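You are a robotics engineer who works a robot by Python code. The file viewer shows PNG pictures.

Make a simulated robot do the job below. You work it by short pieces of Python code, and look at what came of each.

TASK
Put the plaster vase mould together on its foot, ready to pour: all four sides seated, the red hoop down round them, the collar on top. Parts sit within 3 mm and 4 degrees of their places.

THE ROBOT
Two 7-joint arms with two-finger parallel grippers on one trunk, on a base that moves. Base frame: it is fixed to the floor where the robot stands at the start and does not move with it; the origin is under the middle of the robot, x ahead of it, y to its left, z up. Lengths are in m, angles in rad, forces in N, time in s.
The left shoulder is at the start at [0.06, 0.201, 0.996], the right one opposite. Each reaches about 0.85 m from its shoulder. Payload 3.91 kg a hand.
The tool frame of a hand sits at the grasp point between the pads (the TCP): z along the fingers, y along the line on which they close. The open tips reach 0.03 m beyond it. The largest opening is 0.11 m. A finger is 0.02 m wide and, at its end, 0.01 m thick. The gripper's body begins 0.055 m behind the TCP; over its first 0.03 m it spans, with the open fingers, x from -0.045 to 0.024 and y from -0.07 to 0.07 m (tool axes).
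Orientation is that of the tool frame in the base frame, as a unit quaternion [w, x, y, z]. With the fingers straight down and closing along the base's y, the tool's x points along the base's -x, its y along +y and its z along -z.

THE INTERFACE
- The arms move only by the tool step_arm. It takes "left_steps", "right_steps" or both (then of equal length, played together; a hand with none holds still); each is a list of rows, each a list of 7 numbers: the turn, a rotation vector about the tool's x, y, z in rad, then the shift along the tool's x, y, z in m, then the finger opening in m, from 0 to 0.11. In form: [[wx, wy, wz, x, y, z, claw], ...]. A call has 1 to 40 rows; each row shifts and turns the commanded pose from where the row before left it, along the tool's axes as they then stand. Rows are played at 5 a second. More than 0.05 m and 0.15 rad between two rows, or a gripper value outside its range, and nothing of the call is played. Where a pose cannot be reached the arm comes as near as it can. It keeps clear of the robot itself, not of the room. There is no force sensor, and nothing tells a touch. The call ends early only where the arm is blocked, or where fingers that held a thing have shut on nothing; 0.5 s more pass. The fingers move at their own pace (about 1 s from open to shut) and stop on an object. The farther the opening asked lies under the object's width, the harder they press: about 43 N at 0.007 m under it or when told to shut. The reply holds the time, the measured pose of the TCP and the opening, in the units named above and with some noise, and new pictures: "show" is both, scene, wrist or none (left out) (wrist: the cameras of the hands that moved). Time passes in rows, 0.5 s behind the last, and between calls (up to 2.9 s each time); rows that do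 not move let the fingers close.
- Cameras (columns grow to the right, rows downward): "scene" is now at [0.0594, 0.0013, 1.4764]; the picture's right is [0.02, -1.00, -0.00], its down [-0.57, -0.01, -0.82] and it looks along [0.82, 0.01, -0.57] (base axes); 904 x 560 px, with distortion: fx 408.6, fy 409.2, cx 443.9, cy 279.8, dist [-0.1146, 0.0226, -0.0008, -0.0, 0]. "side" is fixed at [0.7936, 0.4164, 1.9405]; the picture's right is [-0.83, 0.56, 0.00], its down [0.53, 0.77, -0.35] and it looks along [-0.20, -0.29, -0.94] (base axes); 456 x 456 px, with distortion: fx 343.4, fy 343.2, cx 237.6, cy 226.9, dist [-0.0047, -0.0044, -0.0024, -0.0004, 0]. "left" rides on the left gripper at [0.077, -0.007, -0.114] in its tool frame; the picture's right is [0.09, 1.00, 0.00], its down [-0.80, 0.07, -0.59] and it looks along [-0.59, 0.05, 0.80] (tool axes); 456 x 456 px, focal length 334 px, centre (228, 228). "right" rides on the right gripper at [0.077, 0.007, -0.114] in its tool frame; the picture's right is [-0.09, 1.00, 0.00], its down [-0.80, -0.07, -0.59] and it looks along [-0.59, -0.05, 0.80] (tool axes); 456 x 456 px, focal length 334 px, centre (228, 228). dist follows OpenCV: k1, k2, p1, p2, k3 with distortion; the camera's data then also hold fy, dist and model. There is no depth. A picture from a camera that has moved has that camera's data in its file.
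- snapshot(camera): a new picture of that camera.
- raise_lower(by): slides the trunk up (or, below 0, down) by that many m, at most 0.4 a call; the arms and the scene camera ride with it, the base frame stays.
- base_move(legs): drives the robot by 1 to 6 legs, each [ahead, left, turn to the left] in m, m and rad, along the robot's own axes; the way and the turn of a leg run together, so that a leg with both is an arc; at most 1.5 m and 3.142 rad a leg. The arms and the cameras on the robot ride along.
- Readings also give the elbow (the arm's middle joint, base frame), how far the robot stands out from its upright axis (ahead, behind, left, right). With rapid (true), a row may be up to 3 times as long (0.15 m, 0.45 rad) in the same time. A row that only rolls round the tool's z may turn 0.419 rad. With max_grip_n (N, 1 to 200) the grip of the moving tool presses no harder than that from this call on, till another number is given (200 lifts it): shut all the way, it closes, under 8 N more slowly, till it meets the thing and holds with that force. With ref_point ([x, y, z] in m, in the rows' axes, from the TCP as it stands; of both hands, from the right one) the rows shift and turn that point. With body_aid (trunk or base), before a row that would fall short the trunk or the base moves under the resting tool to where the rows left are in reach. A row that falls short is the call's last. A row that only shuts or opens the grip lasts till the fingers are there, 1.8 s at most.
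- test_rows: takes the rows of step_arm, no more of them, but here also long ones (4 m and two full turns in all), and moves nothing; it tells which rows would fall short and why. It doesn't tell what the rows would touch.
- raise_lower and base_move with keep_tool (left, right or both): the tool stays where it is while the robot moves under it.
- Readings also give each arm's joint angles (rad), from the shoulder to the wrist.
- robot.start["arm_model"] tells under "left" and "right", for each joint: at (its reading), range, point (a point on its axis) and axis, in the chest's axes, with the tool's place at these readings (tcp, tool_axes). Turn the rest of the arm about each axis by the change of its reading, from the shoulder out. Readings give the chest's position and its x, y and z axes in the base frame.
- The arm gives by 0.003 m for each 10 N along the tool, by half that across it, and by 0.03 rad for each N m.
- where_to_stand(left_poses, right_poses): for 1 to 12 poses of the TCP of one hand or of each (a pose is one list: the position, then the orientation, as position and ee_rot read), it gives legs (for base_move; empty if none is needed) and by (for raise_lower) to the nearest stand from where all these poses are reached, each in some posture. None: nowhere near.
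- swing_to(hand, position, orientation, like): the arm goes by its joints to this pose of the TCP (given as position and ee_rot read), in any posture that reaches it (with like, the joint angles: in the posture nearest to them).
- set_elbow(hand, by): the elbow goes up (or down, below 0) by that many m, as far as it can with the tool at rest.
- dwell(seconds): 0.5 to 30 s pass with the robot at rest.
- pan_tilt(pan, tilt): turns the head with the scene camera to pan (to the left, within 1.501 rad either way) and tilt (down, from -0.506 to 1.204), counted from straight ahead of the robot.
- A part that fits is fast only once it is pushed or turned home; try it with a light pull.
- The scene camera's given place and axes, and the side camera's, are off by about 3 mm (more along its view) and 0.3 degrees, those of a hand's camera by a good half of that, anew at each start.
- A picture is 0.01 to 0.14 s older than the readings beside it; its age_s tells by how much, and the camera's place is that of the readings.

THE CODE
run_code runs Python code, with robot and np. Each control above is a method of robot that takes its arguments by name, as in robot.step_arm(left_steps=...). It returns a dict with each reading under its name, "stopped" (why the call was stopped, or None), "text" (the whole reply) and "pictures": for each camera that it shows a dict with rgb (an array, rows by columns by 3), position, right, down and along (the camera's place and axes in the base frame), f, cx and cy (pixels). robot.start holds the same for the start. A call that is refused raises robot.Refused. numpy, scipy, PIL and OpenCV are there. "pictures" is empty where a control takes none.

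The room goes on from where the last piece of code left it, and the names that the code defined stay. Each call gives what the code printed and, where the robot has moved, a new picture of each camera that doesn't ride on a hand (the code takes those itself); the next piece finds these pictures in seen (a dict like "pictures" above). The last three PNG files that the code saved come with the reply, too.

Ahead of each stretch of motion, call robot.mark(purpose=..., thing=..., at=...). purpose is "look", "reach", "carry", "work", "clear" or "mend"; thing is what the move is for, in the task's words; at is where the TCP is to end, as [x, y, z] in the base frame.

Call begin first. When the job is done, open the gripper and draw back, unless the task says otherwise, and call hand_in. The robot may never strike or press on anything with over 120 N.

Request:
begin()

```text
The code runs in /workdir/runs/start0.
t: 0.0
left_position: [0.2398, 0.4203, 1.1672]
left_ee_rot: [-0.001, 0.0, 1.0, 0.0]
left_opening: 0.1099
left_joint angles: [0.775, -0.311, 0.23, 1.525, -0.23, 1.73, -0.607]
left_elbow: [-0.0149, 0.2444, 1.3247]
right_position: [0.3743, -0.4239, 1.114]
right_ee_rot: [0.001, 0.0, 1.0, -0.001]
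right_opening: 0.1099
right_joint angles: [0.244, 0.059, -0.063, 1.374, -0.33, 1.597, -0.333]
right_elbow: [0.0795, -0.3189, 1.3115]
trunk travel left (down, up): [-0.44, 0.15]
robot x, y, heading: [-0.0038, 0.0008, -0.0]
stands out: [0.422, 0.287, 0.489, 0.494]
chest position: [0.0007, -0.0013, 0.9944]
chest axes: [[1.0, 0.0, -0.0008], [0.0, 1.0, 0.0002], [0.0008, -0.0002, 1.0]]
head pan, tilt: [0.017, 0.604]
at 0 s; pictures: scene, side
```

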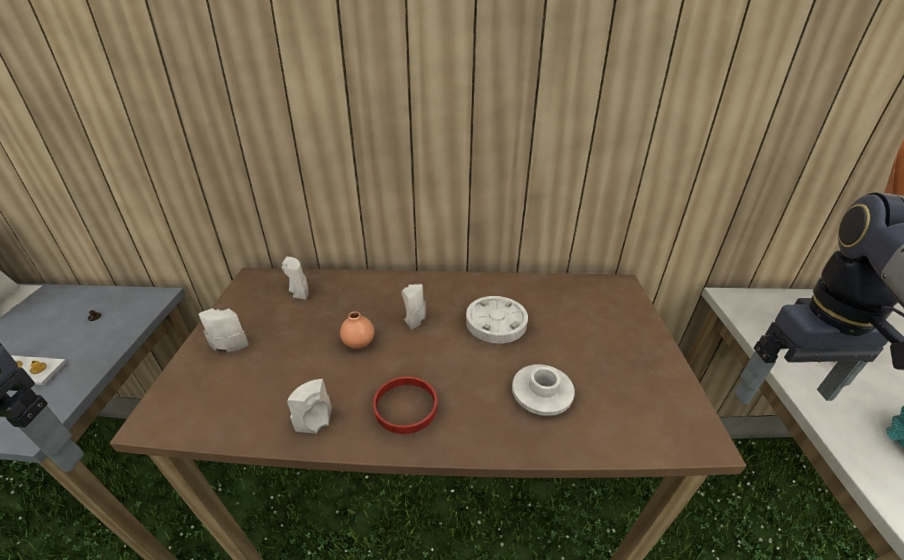

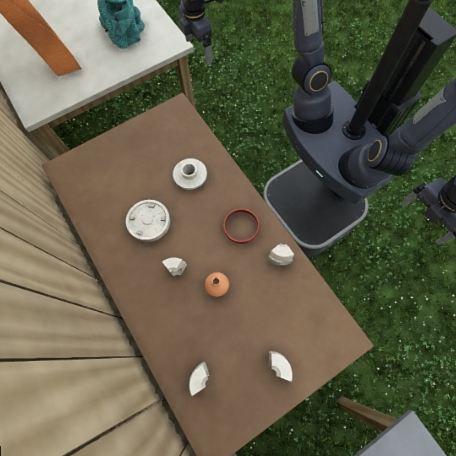

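```python
import cv2, numpy as np
from PIL import Image
S=robot.start
print(S.keys())
for k,p in S['pictures'].items():
    print(k,{a:(b if a!='rgb' else b.shape) for a,b in p.items()})
print(S['arm_model'])
print(S['text'])
def crop(img,box,sc,name):
    x0,y0,x1,y1=box
    im=cv2.resize(np.ascontiguousarray(img[y0:y1,x0:x1]),None,fx=sc,fy=sc,interpolation=cv2.INTER_CUBIC)
    Image.fromarray(im).save(name)
sc=S['pictures']['scene']['rgb']; sd=S['pictures']['side']['rgb']
crop(sc,(180,240,400,450),5,'a.png')
crop(sc,(380,260,600,450),5,'b.png')
crop(sd,(110,140,310,410),4,'c.png')
```

```text
dict_keys(['stopped', 'text', 't', 'left_position', 'left_ee_rot', 'left_opening', 'left_joint angles', 'left_elbow', 'right_position', 'right_ee_rot', 'right_opening', 'right_joint angles', 'right_elbow', 'trunk travel left (down, up)', 'robot x, y, heading', 'stands out', 'chest position', 'chest axes', 'head pan, tilt', 'pictures', 'arm_model'])
scene {'position': array([5.9400e-02, 1.3000e-03, 1.4764e+00]), 'right': array([ 1.710e-02, -9.999e-01, -2.000e-04]), 'down': array([-0.5679, -0.0096, -0.823 ]), 'along': array([ 0.8229,  0.0142, -0.568 ]), 'f': 408.6, 'cx': 443.9, 'cy': 279.8, 'fy': 409.2, 'dist': array([-0.1146,  0.0226, -0.0008, -0.    ,  0.    ]), 'model': 'radial', 'age_s': 0.043, 'rgb': (560, 904, 3)}
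right {'position': array([ 0.2973, -0.4175,  1.2283]), 'right': array([0.0879, 0.9961, 0.002 ]), 'down': array([ 0.8004, -0.0718,  0.5951]), 'along': array([ 0.5929, -0.0507, -0.8037]), 'f': 333.7, 'cx': 228.0, 'cy': 228.0, 'age_s': 0.026, 'rgb': (456, 456, 3)}
left {'position': array([0.1624, 0.413 , 1.2823]), 'right': array([-8.720e-02,  9.962e-01, -4.000e-04]), 'down': array([0.8016, 0.0704, 0.5937]), 'along': array([ 0.5915,  0.0514, -0.8047]), 'f': 333.7, 'cx': 228.0, 'cy': 228.0, 'age_s': 0.039, 'rgb': (456, 456, 3)}
side {'position': array([0.7936, 0.4164, 1.9405]), 'right': array([-0.8256,  0.5642,  0.    ]), 'down': array([ 0.5287,  0.7736, -0.3493]), 'along': array([-0.1971, -0.2884, -0.937 ]), 'f': 343.4, 'cx': 237.6, 'cy': 226.9, 'fy': 343.2, 'dist': array([-0.0047, -0.0044, -0.0024, -0.0004,  0.    ]), 'model': 'radial', 'age_s': 0.043, 'rgb': (456, 456, 3)}
{'left': {'at': [0.77562, -0.31137, 0.23056, 1.52524, -0.22969, 1.7291, -0.60755], 'range': [[-2.25147, 2.25147], [-1.46608, 2.05949], [-2.56563, 2.56563], [0.03491, 2.6529], [-2.86234, 2.86234], [-2.00713, 2.00713], [-3.00197, 3.00197]], 'point': [[0.0593, 0.1464, -0.1509], [0.0592, 0.2016, 0.0002], [0.037, 0.2143, 0.0983], [-0.015, 0.2438, 0.3273], [0.066, 0.3001, 0.3431], [0.238, 0.4197, 0.3766], [0.238, 0.4197, 0.3066]], 'axis': [[-0.0007, 0.3431, 0.9393], [-0.7, 0.6707, -0.2455], [0.2195, -0.1251, -0.9676], [-0.5262, 0.82, -0.2254], [-0.8107, -0.5637, -0.1582], [-0.5708, 0.8211, -0.0006], [-0.0008, 0.0002, 1.0]], 'slides': [False, False, False, False, False, False, False], 'tcp': [0.2382, 0.4197, 0.1716], 'tool_axes': [[-1.0, 0.0001, -0.0008], [0.0001, 1.0, -0.0002], [0.0008, -0.0002, -1.0]]}, 'right': {'at': [0.2447, 0.05882, -0.06213, 1.37427, -0.32952, 1.5975, -0.33388], 'range': [[-2.25147, 2.25147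], [-1.46608, 2.05949], [-2.56563, 2.56563], [0.03491, 2.6529], [-2.86234, 2.86234], [-2.00713, 2.00713], [-3.00197, 3.00197]], 'point': [[0.0593, -0.1461, -0.1509], [0.0592, -0.2012, 0.0003], [0.0649, -0.2373, 0.0949], [0.0782, -0.3214, 0.3157], [0.1725, -0.3541, 0.3184], [0.3729, -0.4236, 0.3242], [0.373, -0.4236, 0.2542]], 'axis': [[0.0007, 0.3428, -0.9394], [0.242, 0.9115, 0.3327], [0.0562, -0.3555, 0.933], [0.3017, 0.8968, 0.3236], [0.9444, -0.3276, 0.0275], [0.3277, 0.9448, 0.0001], [0.0008, -0.0002, -1.0]], 'slides': [False, False, False, False, False, False, False], 'tcp': [0.3731, -0.4237, 0.1192], 'tool_axes': [[-1.0, 0.0, -0.0008], [0.0, 1.0, -0.0002], [0.0008, -0.0002, -1.0]]}}
t: 0.0
left_position: [0.2398, 0.4203, 1.1672]
left_ee_rot: [-0.001, 0.0, 1.0, 0.0]
left_opening: 0.1099
left_joint angles: [0.775, -0.311, 0.23, 1.525, -0.23, 1.73, -0.607]
left_elbow: [-0.0149, 0.2444, 1.3247]
right_position: [0.3743, -0.4239, 1.114]
right_ee_rot: [0.001, 0.0, 1.0, -0.001]
right_opening: 0.1099
right_joint angles: [0.244, 0.059, -0.063, 1.374, -0.33, 1.597, -0.333]
right_elbow: [0.0795, -0.3189, 1.3115]
trunk travel left (down, up): [-0.44, 0.15]
robot x, y, heading: [-0.0038, 0.0008, -0.0]
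stands out: [0.422, 0.287, 0.489, 0.494]
chest position: [0.0007, -0.0013, 0.9944]
chest axes: [[1.0, 0.0, -0.0008], [0.0, 1.0, 0.0002], [0.0008, -0.0002, 1.0]]
head pan, tilt: [0.017, 0.604]
at 0 s; pictures: a.png, b.png, c.png
```

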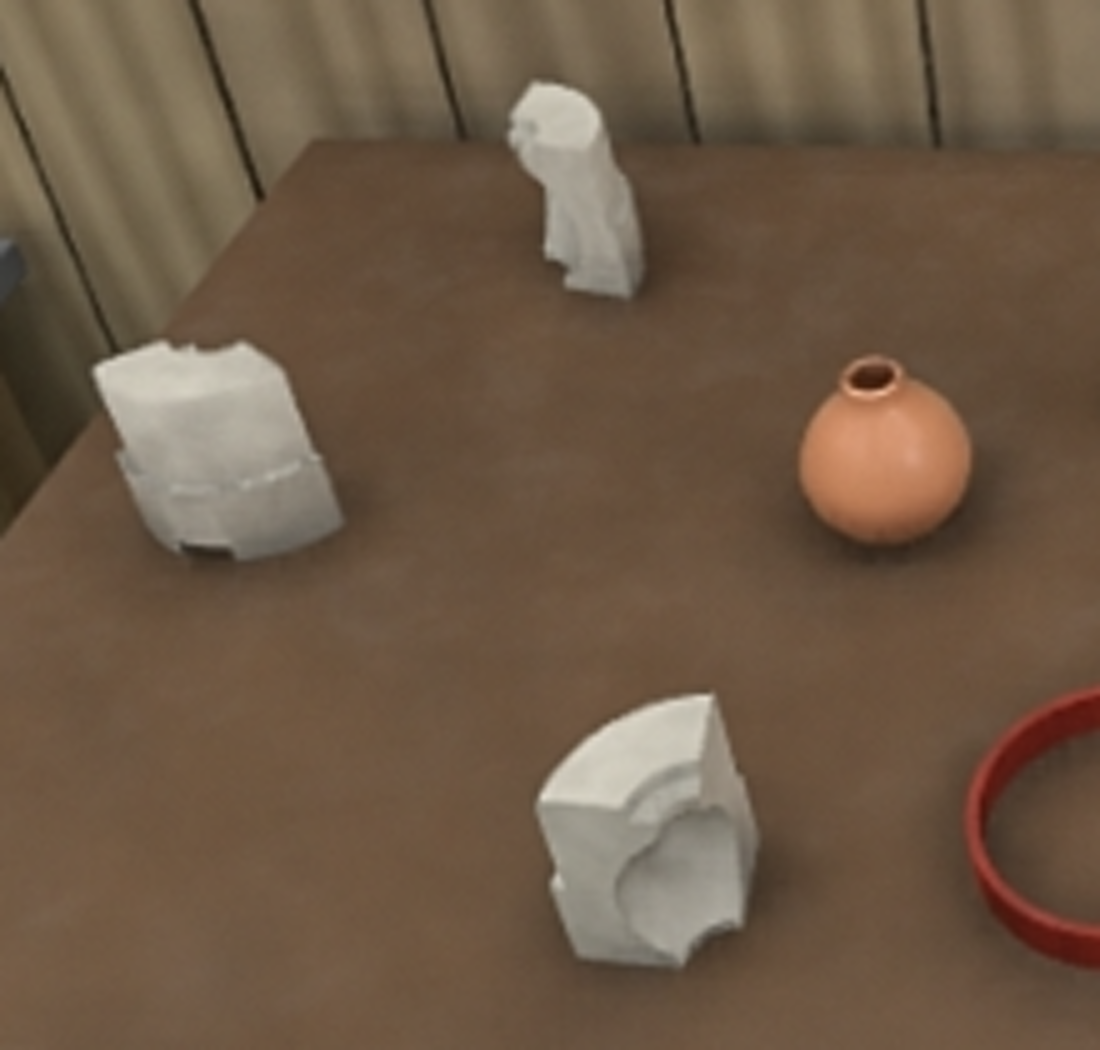

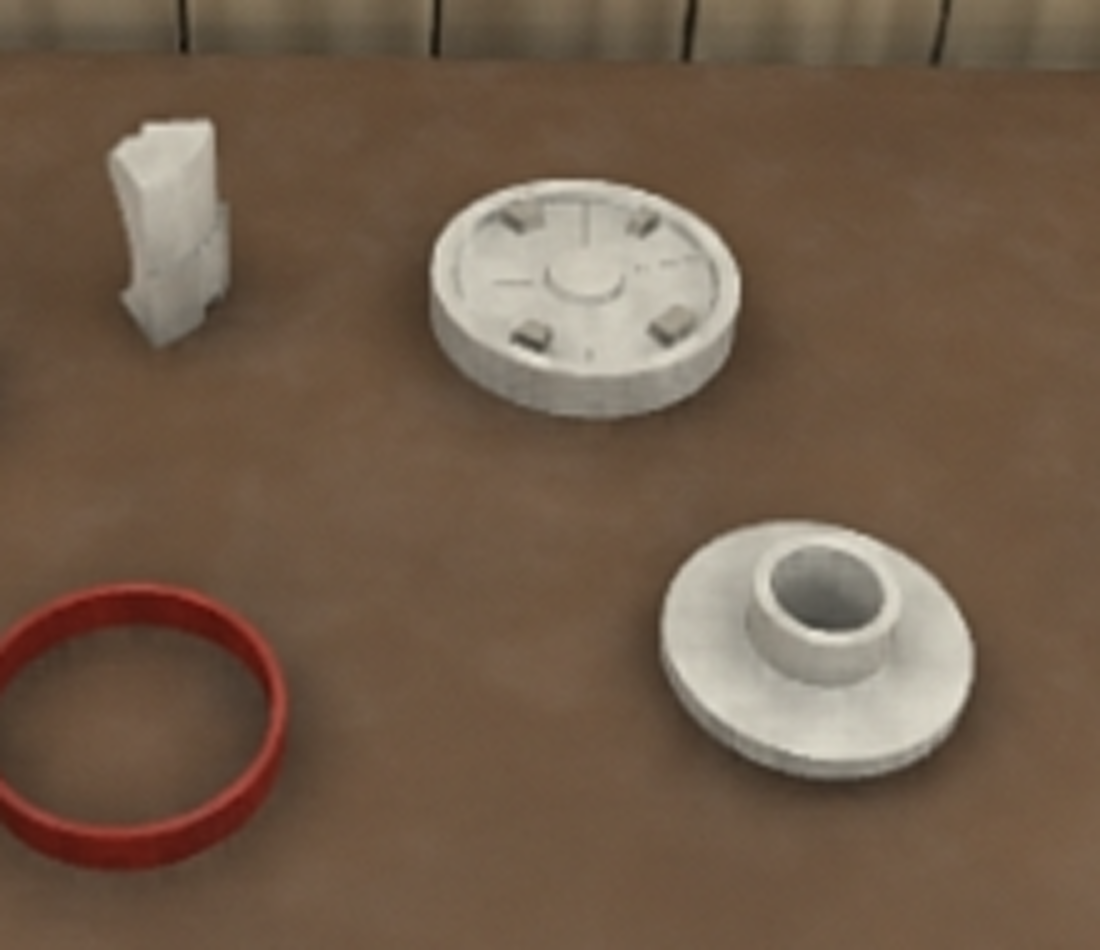

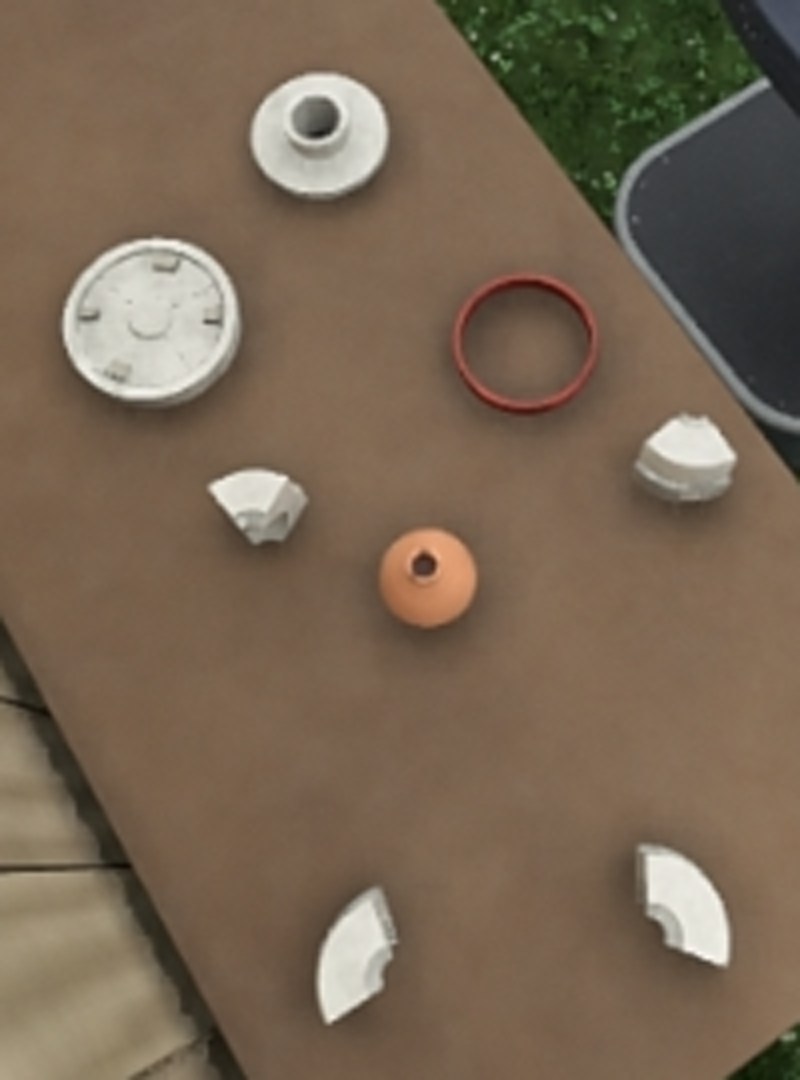

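```python
import time
from scipy.spatial.transform import Rotation as Rot
from scipy.optimize import least_squares
def camK(p):
    K=np.array([[p['f'],0,p['cx']],[0,p.get('fy',p['f']),p['cy']],[0,0,1.]])
    d=np.array(p.get('dist',np.zeros(5)),float)
    R=np.array([p['right'],p['down'],p['along']],float)
    U,_,Vt=np.linalg.svd(R); R=U@Vt
    return K,d,R,np.array(p['position'],float)
def proj(p,X):
    K,d,R,c=camK(p); X=np.asarray(X,float); sh=X.shape[:-1]
    Y=(X.reshape(-1,3)-c)@R.T
    x=Y[:,0]/Y[:,2]; y=Y[:,1]/Y[:,2]; r2=x*x+y*y
    k=1+d[0]*r2+d[1]*r2**2+d[4]*r2**3
    xd=x*k+2*d[2]*x*y+d[3]*(r2+2*x*x); yd=y*k+d[2]*(r2+2*y*y)+2*d[3]*x*y
    return np.stack([K[0,0]*xd+K[0,2],K[1,1]*yd+K[1,2]],-1).reshape(*sh,2)
def ray(p,uv):
    K,d,R,c=camK(p); uv=np.asarray(uv,float).reshape(-1,1,2)
    n=cv2.undistortPointsIter(uv,K,d,None,None,(3,50,1e-10)).reshape(-1,2)
    v=np.c_[n,np.ones(len(n))]@R
    return c,v/np.linalg.norm(v,axis=1,keepdims=True)
def onz(p,uv,z):
    c,v=ray(p,uv); return c+v*((z-c[2])/v[:,2])[:,None]
def tri(obs):
    A=np.zeros((3,3));b=np.zeros(3);L=[]
    for p,uv in obs:
        c,v=ray(p,uv);v=v[0];M=np.eye(3)-np.outer(v,v);A+=M;b+=M@c;L.append((M,c))
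    X=np.linalg.solve(A,b); return X,[np.linalg.norm(M@(X-c)) for M,c in L]
def stack(cam,n=6):
    ps=[robot.snapshot(camera=cam)['pictures'][cam] for i in range(n)]
    p=dict(ps[0]); p['f32']=np.mean([q['rgb'].astype(np.float32) for q in ps],0); p['rgb']=np.clip(p['f32']+.5,0,255).astype(np.uint8)
    for k in ['position','right','down','along']: p[k]=np.mean([q[k] for q in ps],0)
    print(cam,'pos sd',np.std([q['position'] for q in ps],0),'px sd',np.std([q['rgb'].astype(float) for q in ps],0).mean())
    return p
t0=time.time()
SC0=stack('scene',6); SD0=stack('side',6); 
print(time.time()-t0)
L0=stack('left',3);R0=stack('right',3)
Image.fromarray(np.hstack([L0['rgb'],R0['rgb']])).resize((1824,912),Image.BICUBIC).save('a.png')
for a,b in [((745,464),(182,94)),((635,276),(44,161.5)),((110,444),(373,345)),((354.4,315),(216,281)),((545.5,377.5),(189,169)),((497,314.5),(147.5,219.5))]:
    print(tri([(SC0,a),(SD0,b)]))
crop(SC0['rgb'],(455,285,540,350),12,'b.png')
crop(SD0['rgb'],(120,190,200,285),11,'c.png')
print(robot.snapshot(camera='side')['text'])
```

```text
scene pos sd [0. 0. 0.] px sd 0.6626696383964836
side pos sd [0.00000000e+00 5.55111512e-17 0.00000000e+00] px sd 0.6636314799862248
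10.047800540924072
left pos sd [0. 0. 0.] px sd 2.8554305693463125
right pos sd [0. 0. 0.] px sd 1.8273354882124748
(array([ 0.4246141 , -0.51945761,  0.83675424]), [np.float64(0.0015497013063302228), np.float64(0.0015497013063299886)])
(array([ 1.00479144, -0.52720993,  0.84520002]), [np.float64(0.0033045275156930276), np.float64(0.0033045275156929205)])
(array([0.4392026 , 0.62652726, 0.83777849]), [np.float64(0.0014060344746136251), np.float64(0.0014060344746135549)])
(array([0.73071171, 0.20688341, 0.91818935]), [np.float64(0.001686669858518299), np.float64(0.0016866698585182136)])
(array([ 0.59012191, -0.18317657,  0.88542722]), [np.float64(0.0005557770168901419), np.float64(0.0005557770168900581)])
(array([ 0.80341256, -0.10950779,  0.86445404]), [np.float64(0.0014100449642924387), np.float64(0.0014100449642924513)])
taken
at 0 s; pictures: a.png, b.png, c.png
```

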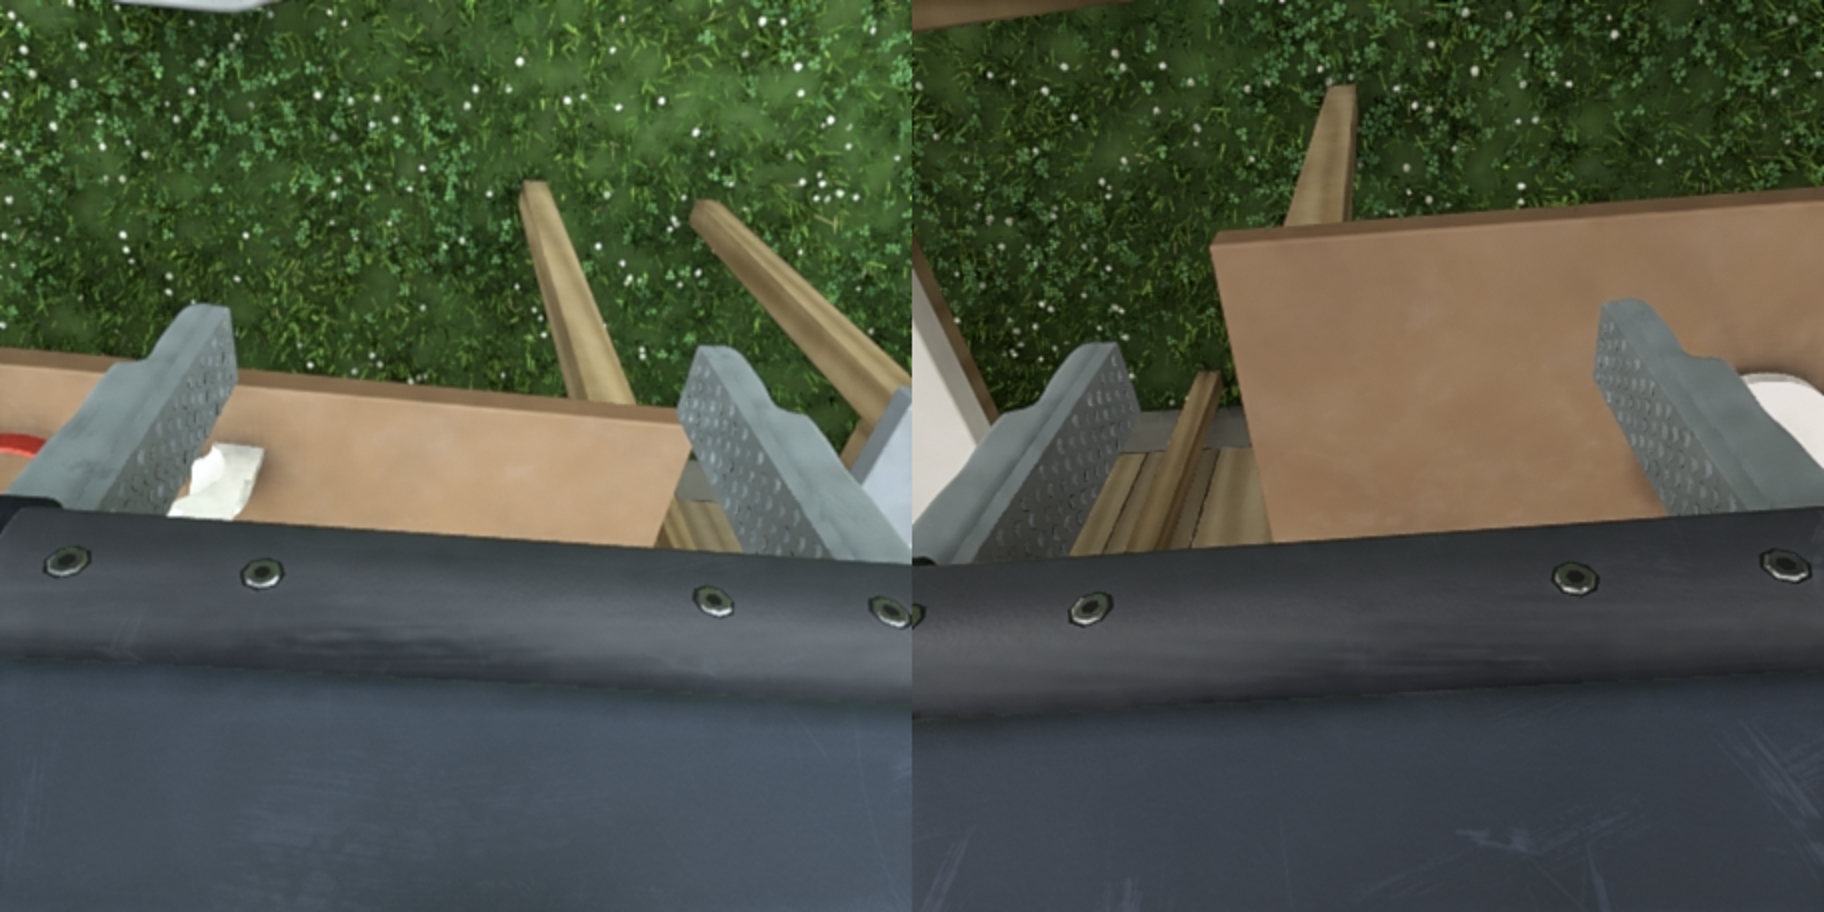

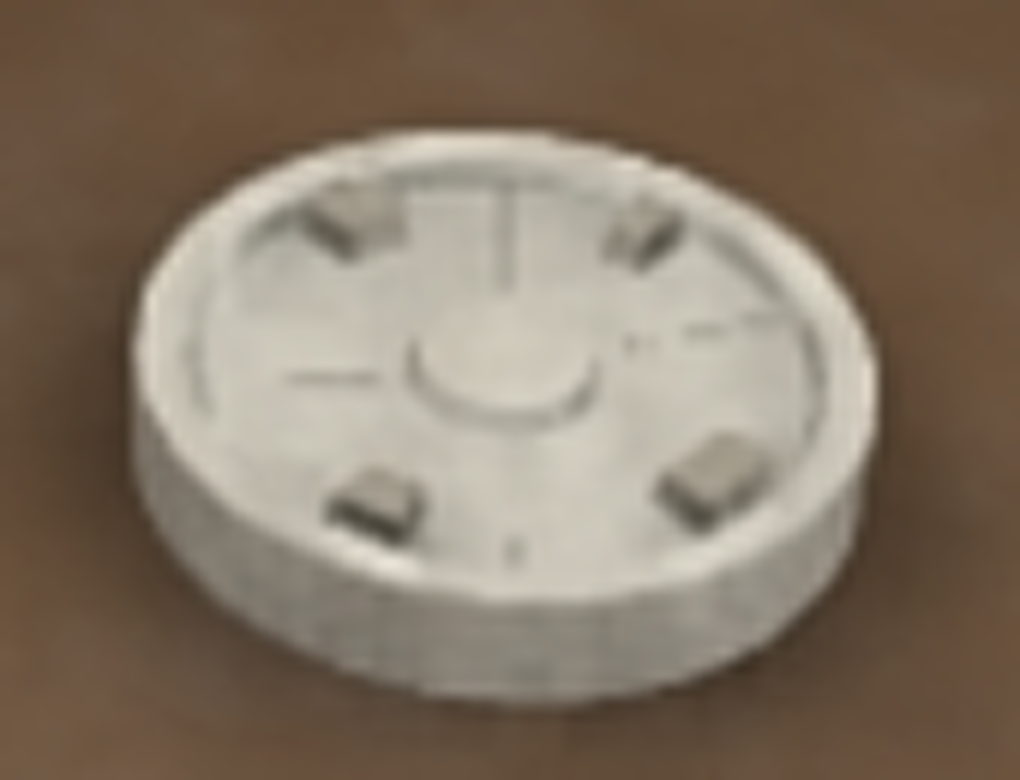

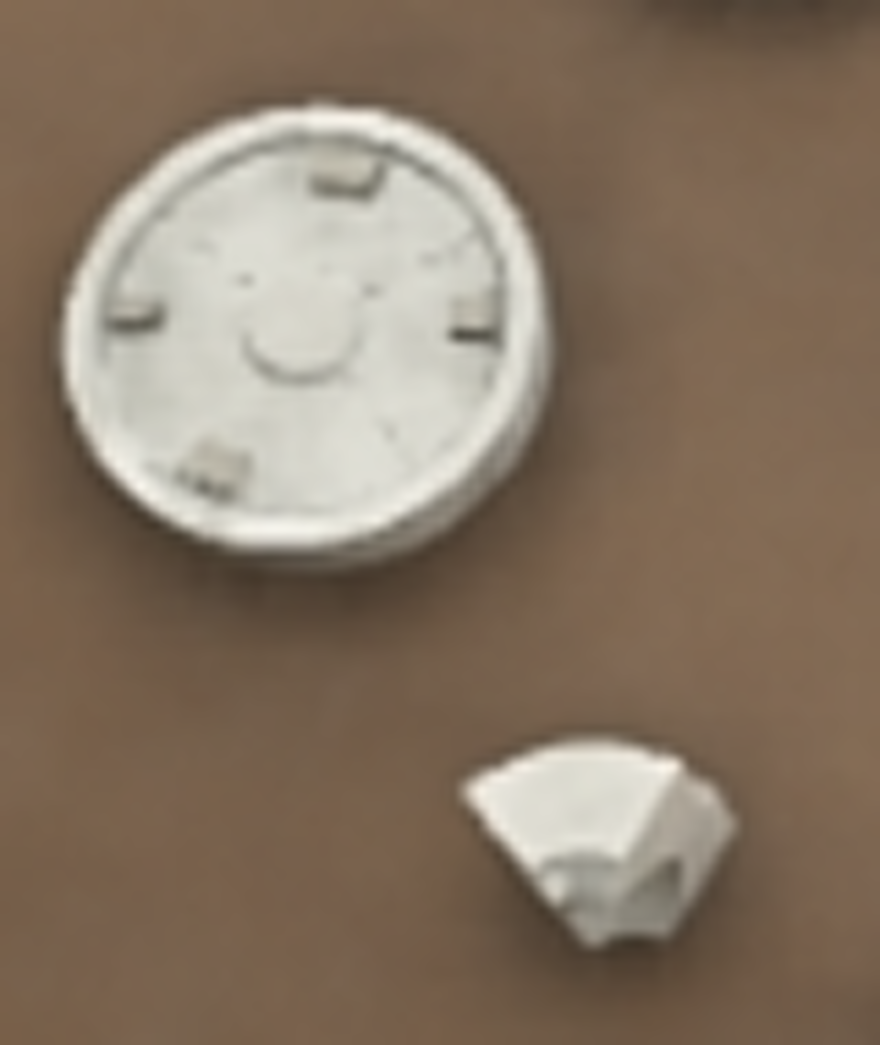

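```python
def rect(p,cx,cy,z,half=0.08,n=800,grid=True):
    # picture up = +x, picture left = +y
    u=np.linspace(half,-half,n)
    X,Y=np.meshgrid(cx+u,cy+u,indexing='ij')
    uv=proj(p,np.stack([X,Y,np.full_like(X,z)],-1)).astype(np.float32)
    im=cv2.remap(p['rgb'],uv[...,0],uv[...,1],cv2.INTER_CUBIC)
    if grid: cv2.drawMarker(im,(n//2,n//2),(255,0,0),cv2.MARKER_CROSS,20,1)
    return im
def zoom(p,c,h,sc):
    M=np.array([[sc,0,-(c[0]-h)*sc],[0,sc,-(c[1]-h)*sc]],float)
    im=cv2.warpAffine(p['rgb'],M,(int(2*h*sc),int(2*h*sc)),flags=cv2.INTER_CUBIC)
    step=10 if h<60 else 20
    for x in range(int(np.ceil((c[0]-h)/step))*step,int(c[0]+h),step):
        X=int((x-c[0]+h)*sc); cv2.line(im,(X,0),(X,8),(255,255,0),1); cv2.putText(im,str(x),(X-12,20),0,0.4,(255,255,0),1)
    for y in range(int(np.ceil((c[1]-h)/step))*step,int(c[1]+h),step):
        Y=int((y-c[1]+h)*sc); cv2.line(im,(0,Y),(8,Y),(255,255,0),1); cv2.putText(im,str(y),(10,Y+4),0,0.4,(255,255,0),1)
    return im
def save(im,n): Image.fromarray(im).save(n)
save(np.hstack([rect(SC0,0.803,-0.1095,0.861),rect(SD0,0.803,-0.1095,0.861)]),'a.png')
save(np.vstack([np.hstack([zoom(SC0,c,32,12) for c in cs]) for cs in [[(310,406),(414,306)],[(224,330),(295,278)]]]),'b.png')
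save(np.vstack([np.hstack([zoom(SD0,c,24,14) for c in cs]) for cs in [[(281,255),(174,266)],[(281,366),(199,379)]]]),'c.png')
```

```text
at 0 s; pictures: a.png, b.png, c.png
```

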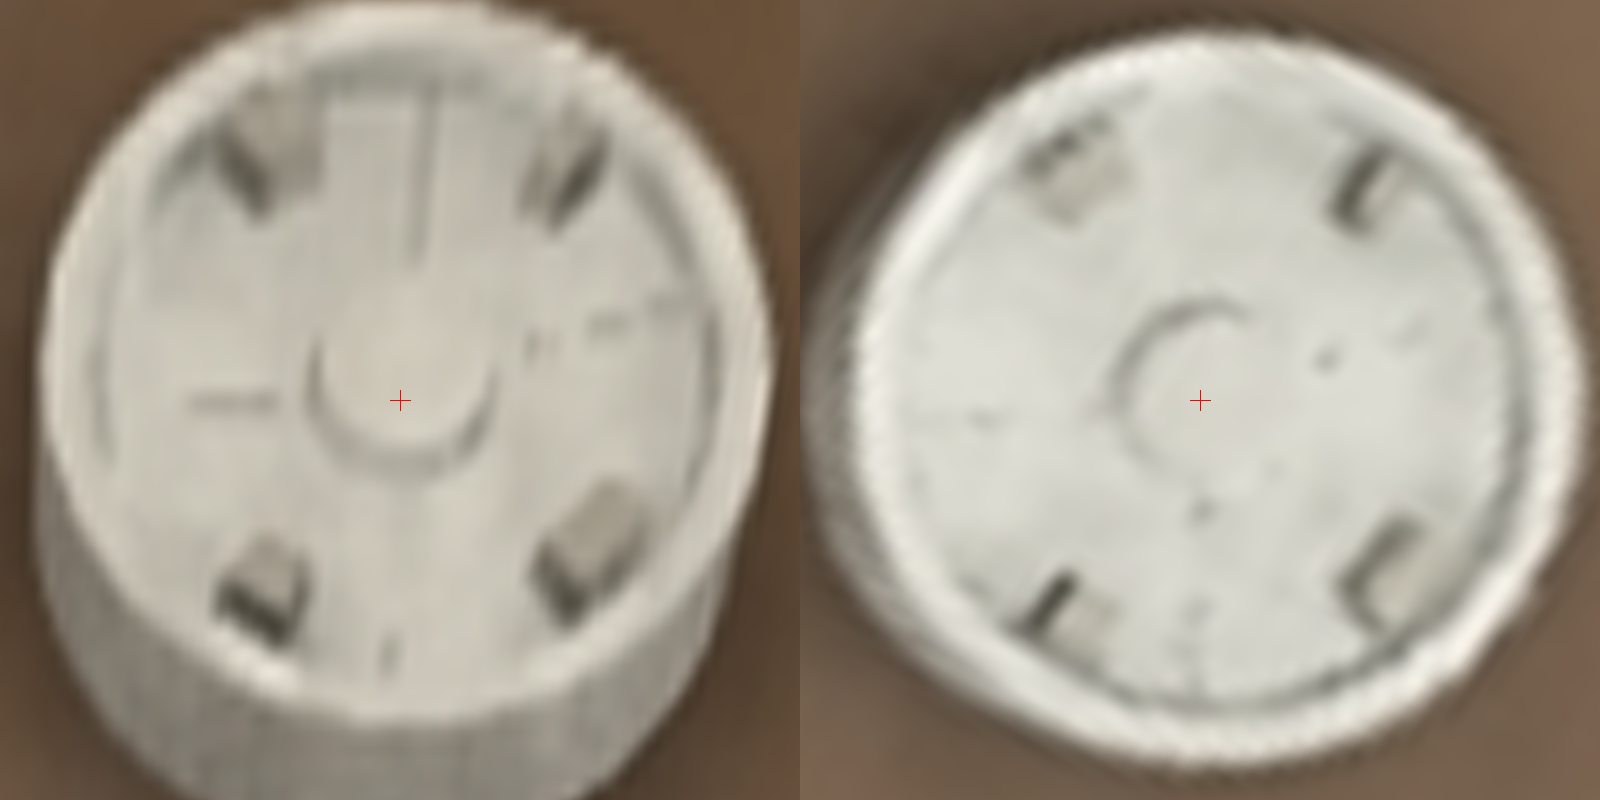

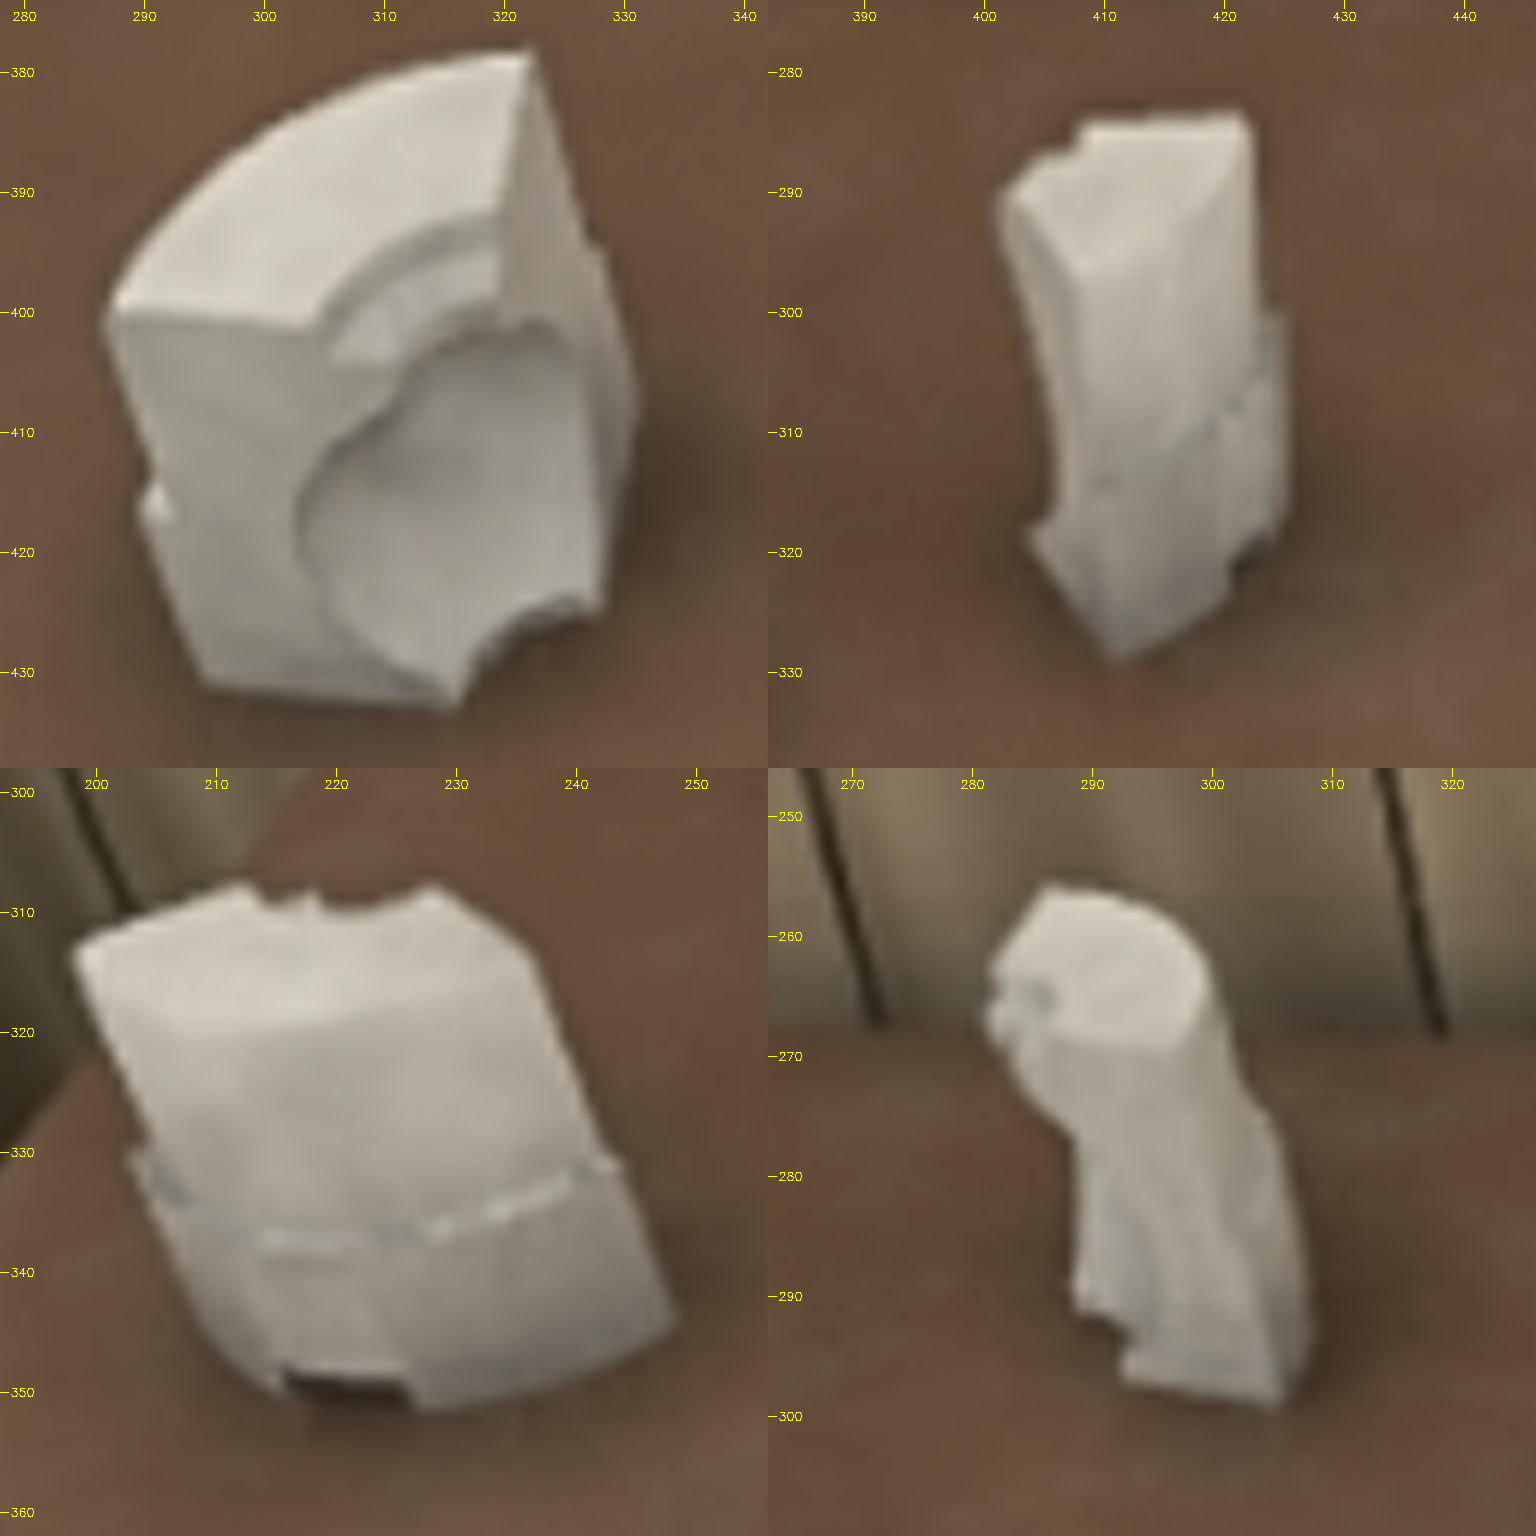

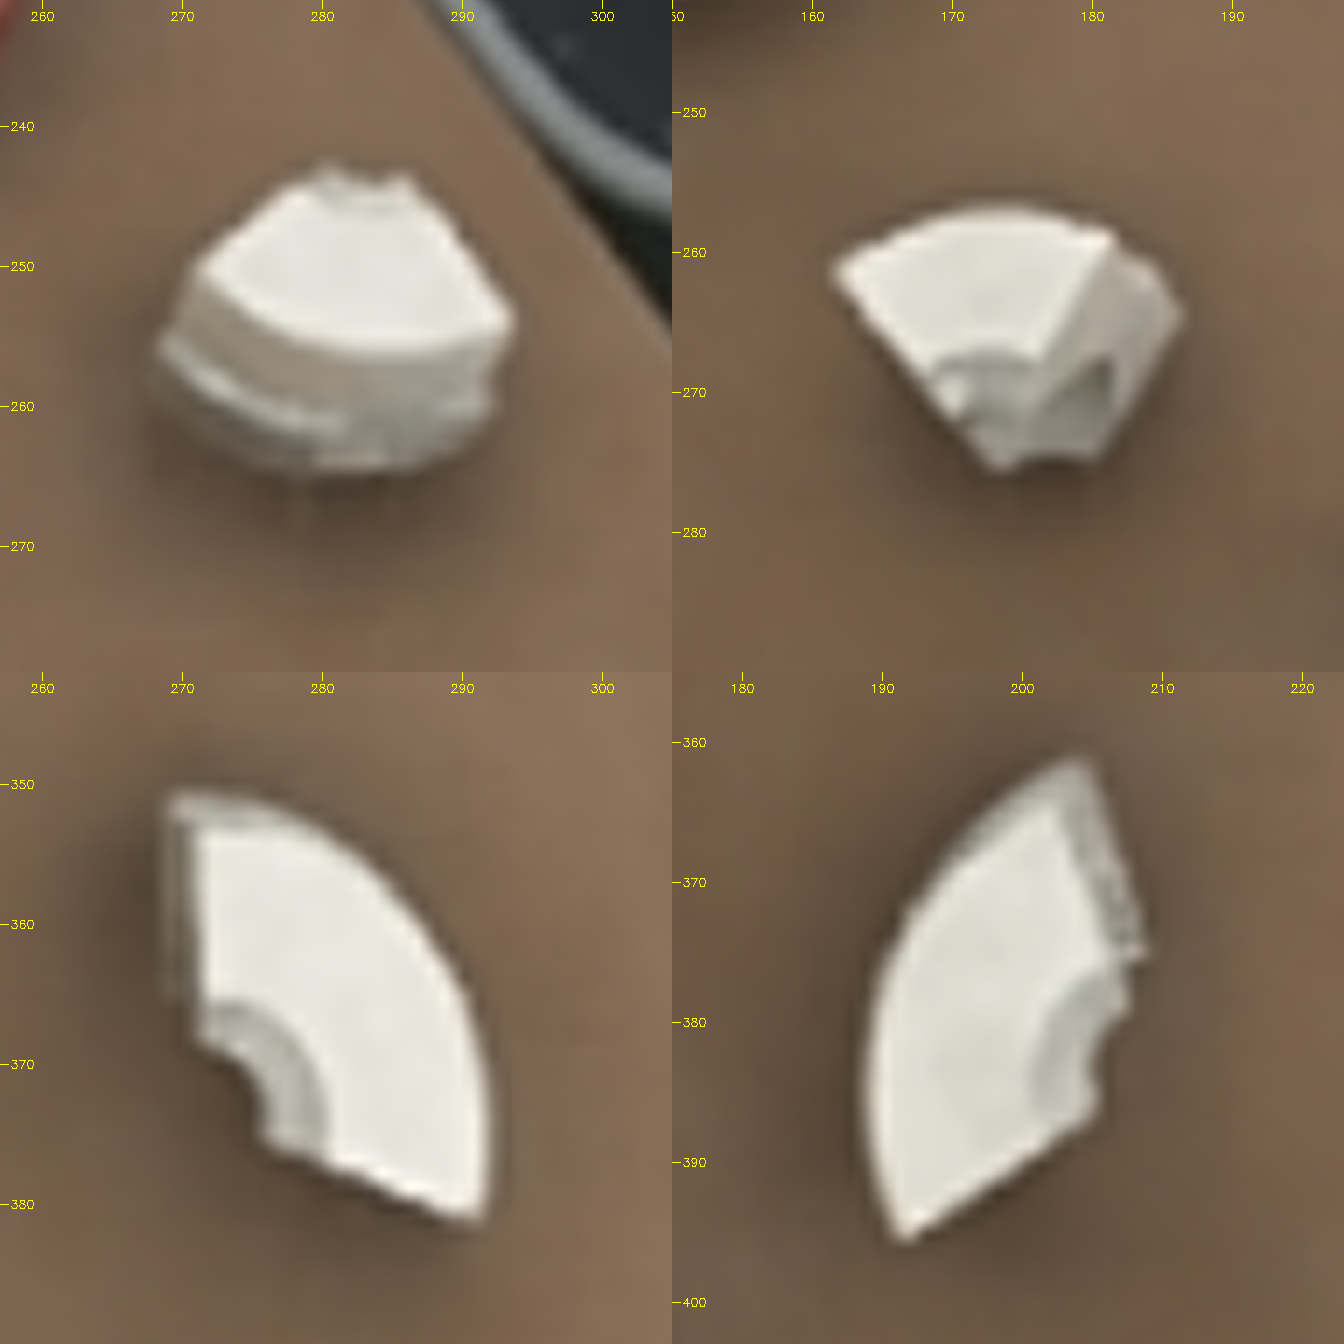

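```python
pts={
'A':[((287,400),(293.5,254.3)),((322.3,378.2),(271,250.3))],
'B':[((408.5,297),(181.5,258.8)),((422,283.5),(161.5,261.2)),((408,284.3),(168.3,268.3))],
'C':[((198,313),(291.3,381.3)),((236,313),(271,353.2)),((212.5,307.7),(280.5,377)),((228,307.7),(271.5,365.5))],
'D':[((296.7,269.3),(202,364)),((286,255.7),(191.5,395.8)),((286,268.7),(206,376))]}
for k,v in pts.items():
    for a,b in v:
        X,e=tri([(SC0,a),(SD0,b)]); print(k,X.round(4),np.round(e[0],4))
print(onz(SC0,[(295,431),(316,433),(328,424.7)],0.838))
print(onz(SD0,[(325,180),(300,160),(352,200),(284,120)],0.85))
print(onz(SD0,[(266,195),(305,245)],0.25))
ims=[rect(SD0,*c,0.925,half=0.06,n=600) for c in [(0.52,0.26),(0.8,0.085),(0.72,0.53),(0.91,0.42)]]
save(np.vstack([np.hstack(ims[:2]),np.hstack(ims[2:])]),'a.png')
save(zoom(SD0,(350,130),130,4),'b.png')
```

```text
A [0.4909 0.2744 0.929 ] 0.0011
A [0.5404 0.2255 0.9305] 0.0011
B [0.7806 0.0935 0.9307] 0.0014
B [0.8343 0.0663 0.9301] 0.0008
B [0.8282 0.0979 0.9319] 0.0004
C [0.7136 0.5533 0.9295] 0.0018
C [0.7163 0.4647 0.9297] 0.0016
C [0.7315 0.5278 0.9306] 0.0022
C [0.7339 0.4913 0.9298] 0.0014
D [0.8883 0.3812 0.9311] 0.0008
D [0.954  0.432  0.9302] 0.0012
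D [0.8962 0.4127 0.9274] 0.0012
[[0.49331326 0.28122489 0.838     ]
 [0.49106123 0.24112616 0.838     ]
 [0.5099276  0.2232793  0.838     ]]
[[ 0.20578648  0.10944001  0.85      ]
 [ 0.22890587 -0.00586869  0.85      ]
 [ 0.17790269  0.22369631  0.85      ]
 [ 0.17093596 -0.17961208  0.85      ]]
[[ 0.20591364 -0.16967388  0.25      ]
 [ 0.20744151  0.17458356  0.25      ]]
at 0 s; pictures: a.png, b.png
```

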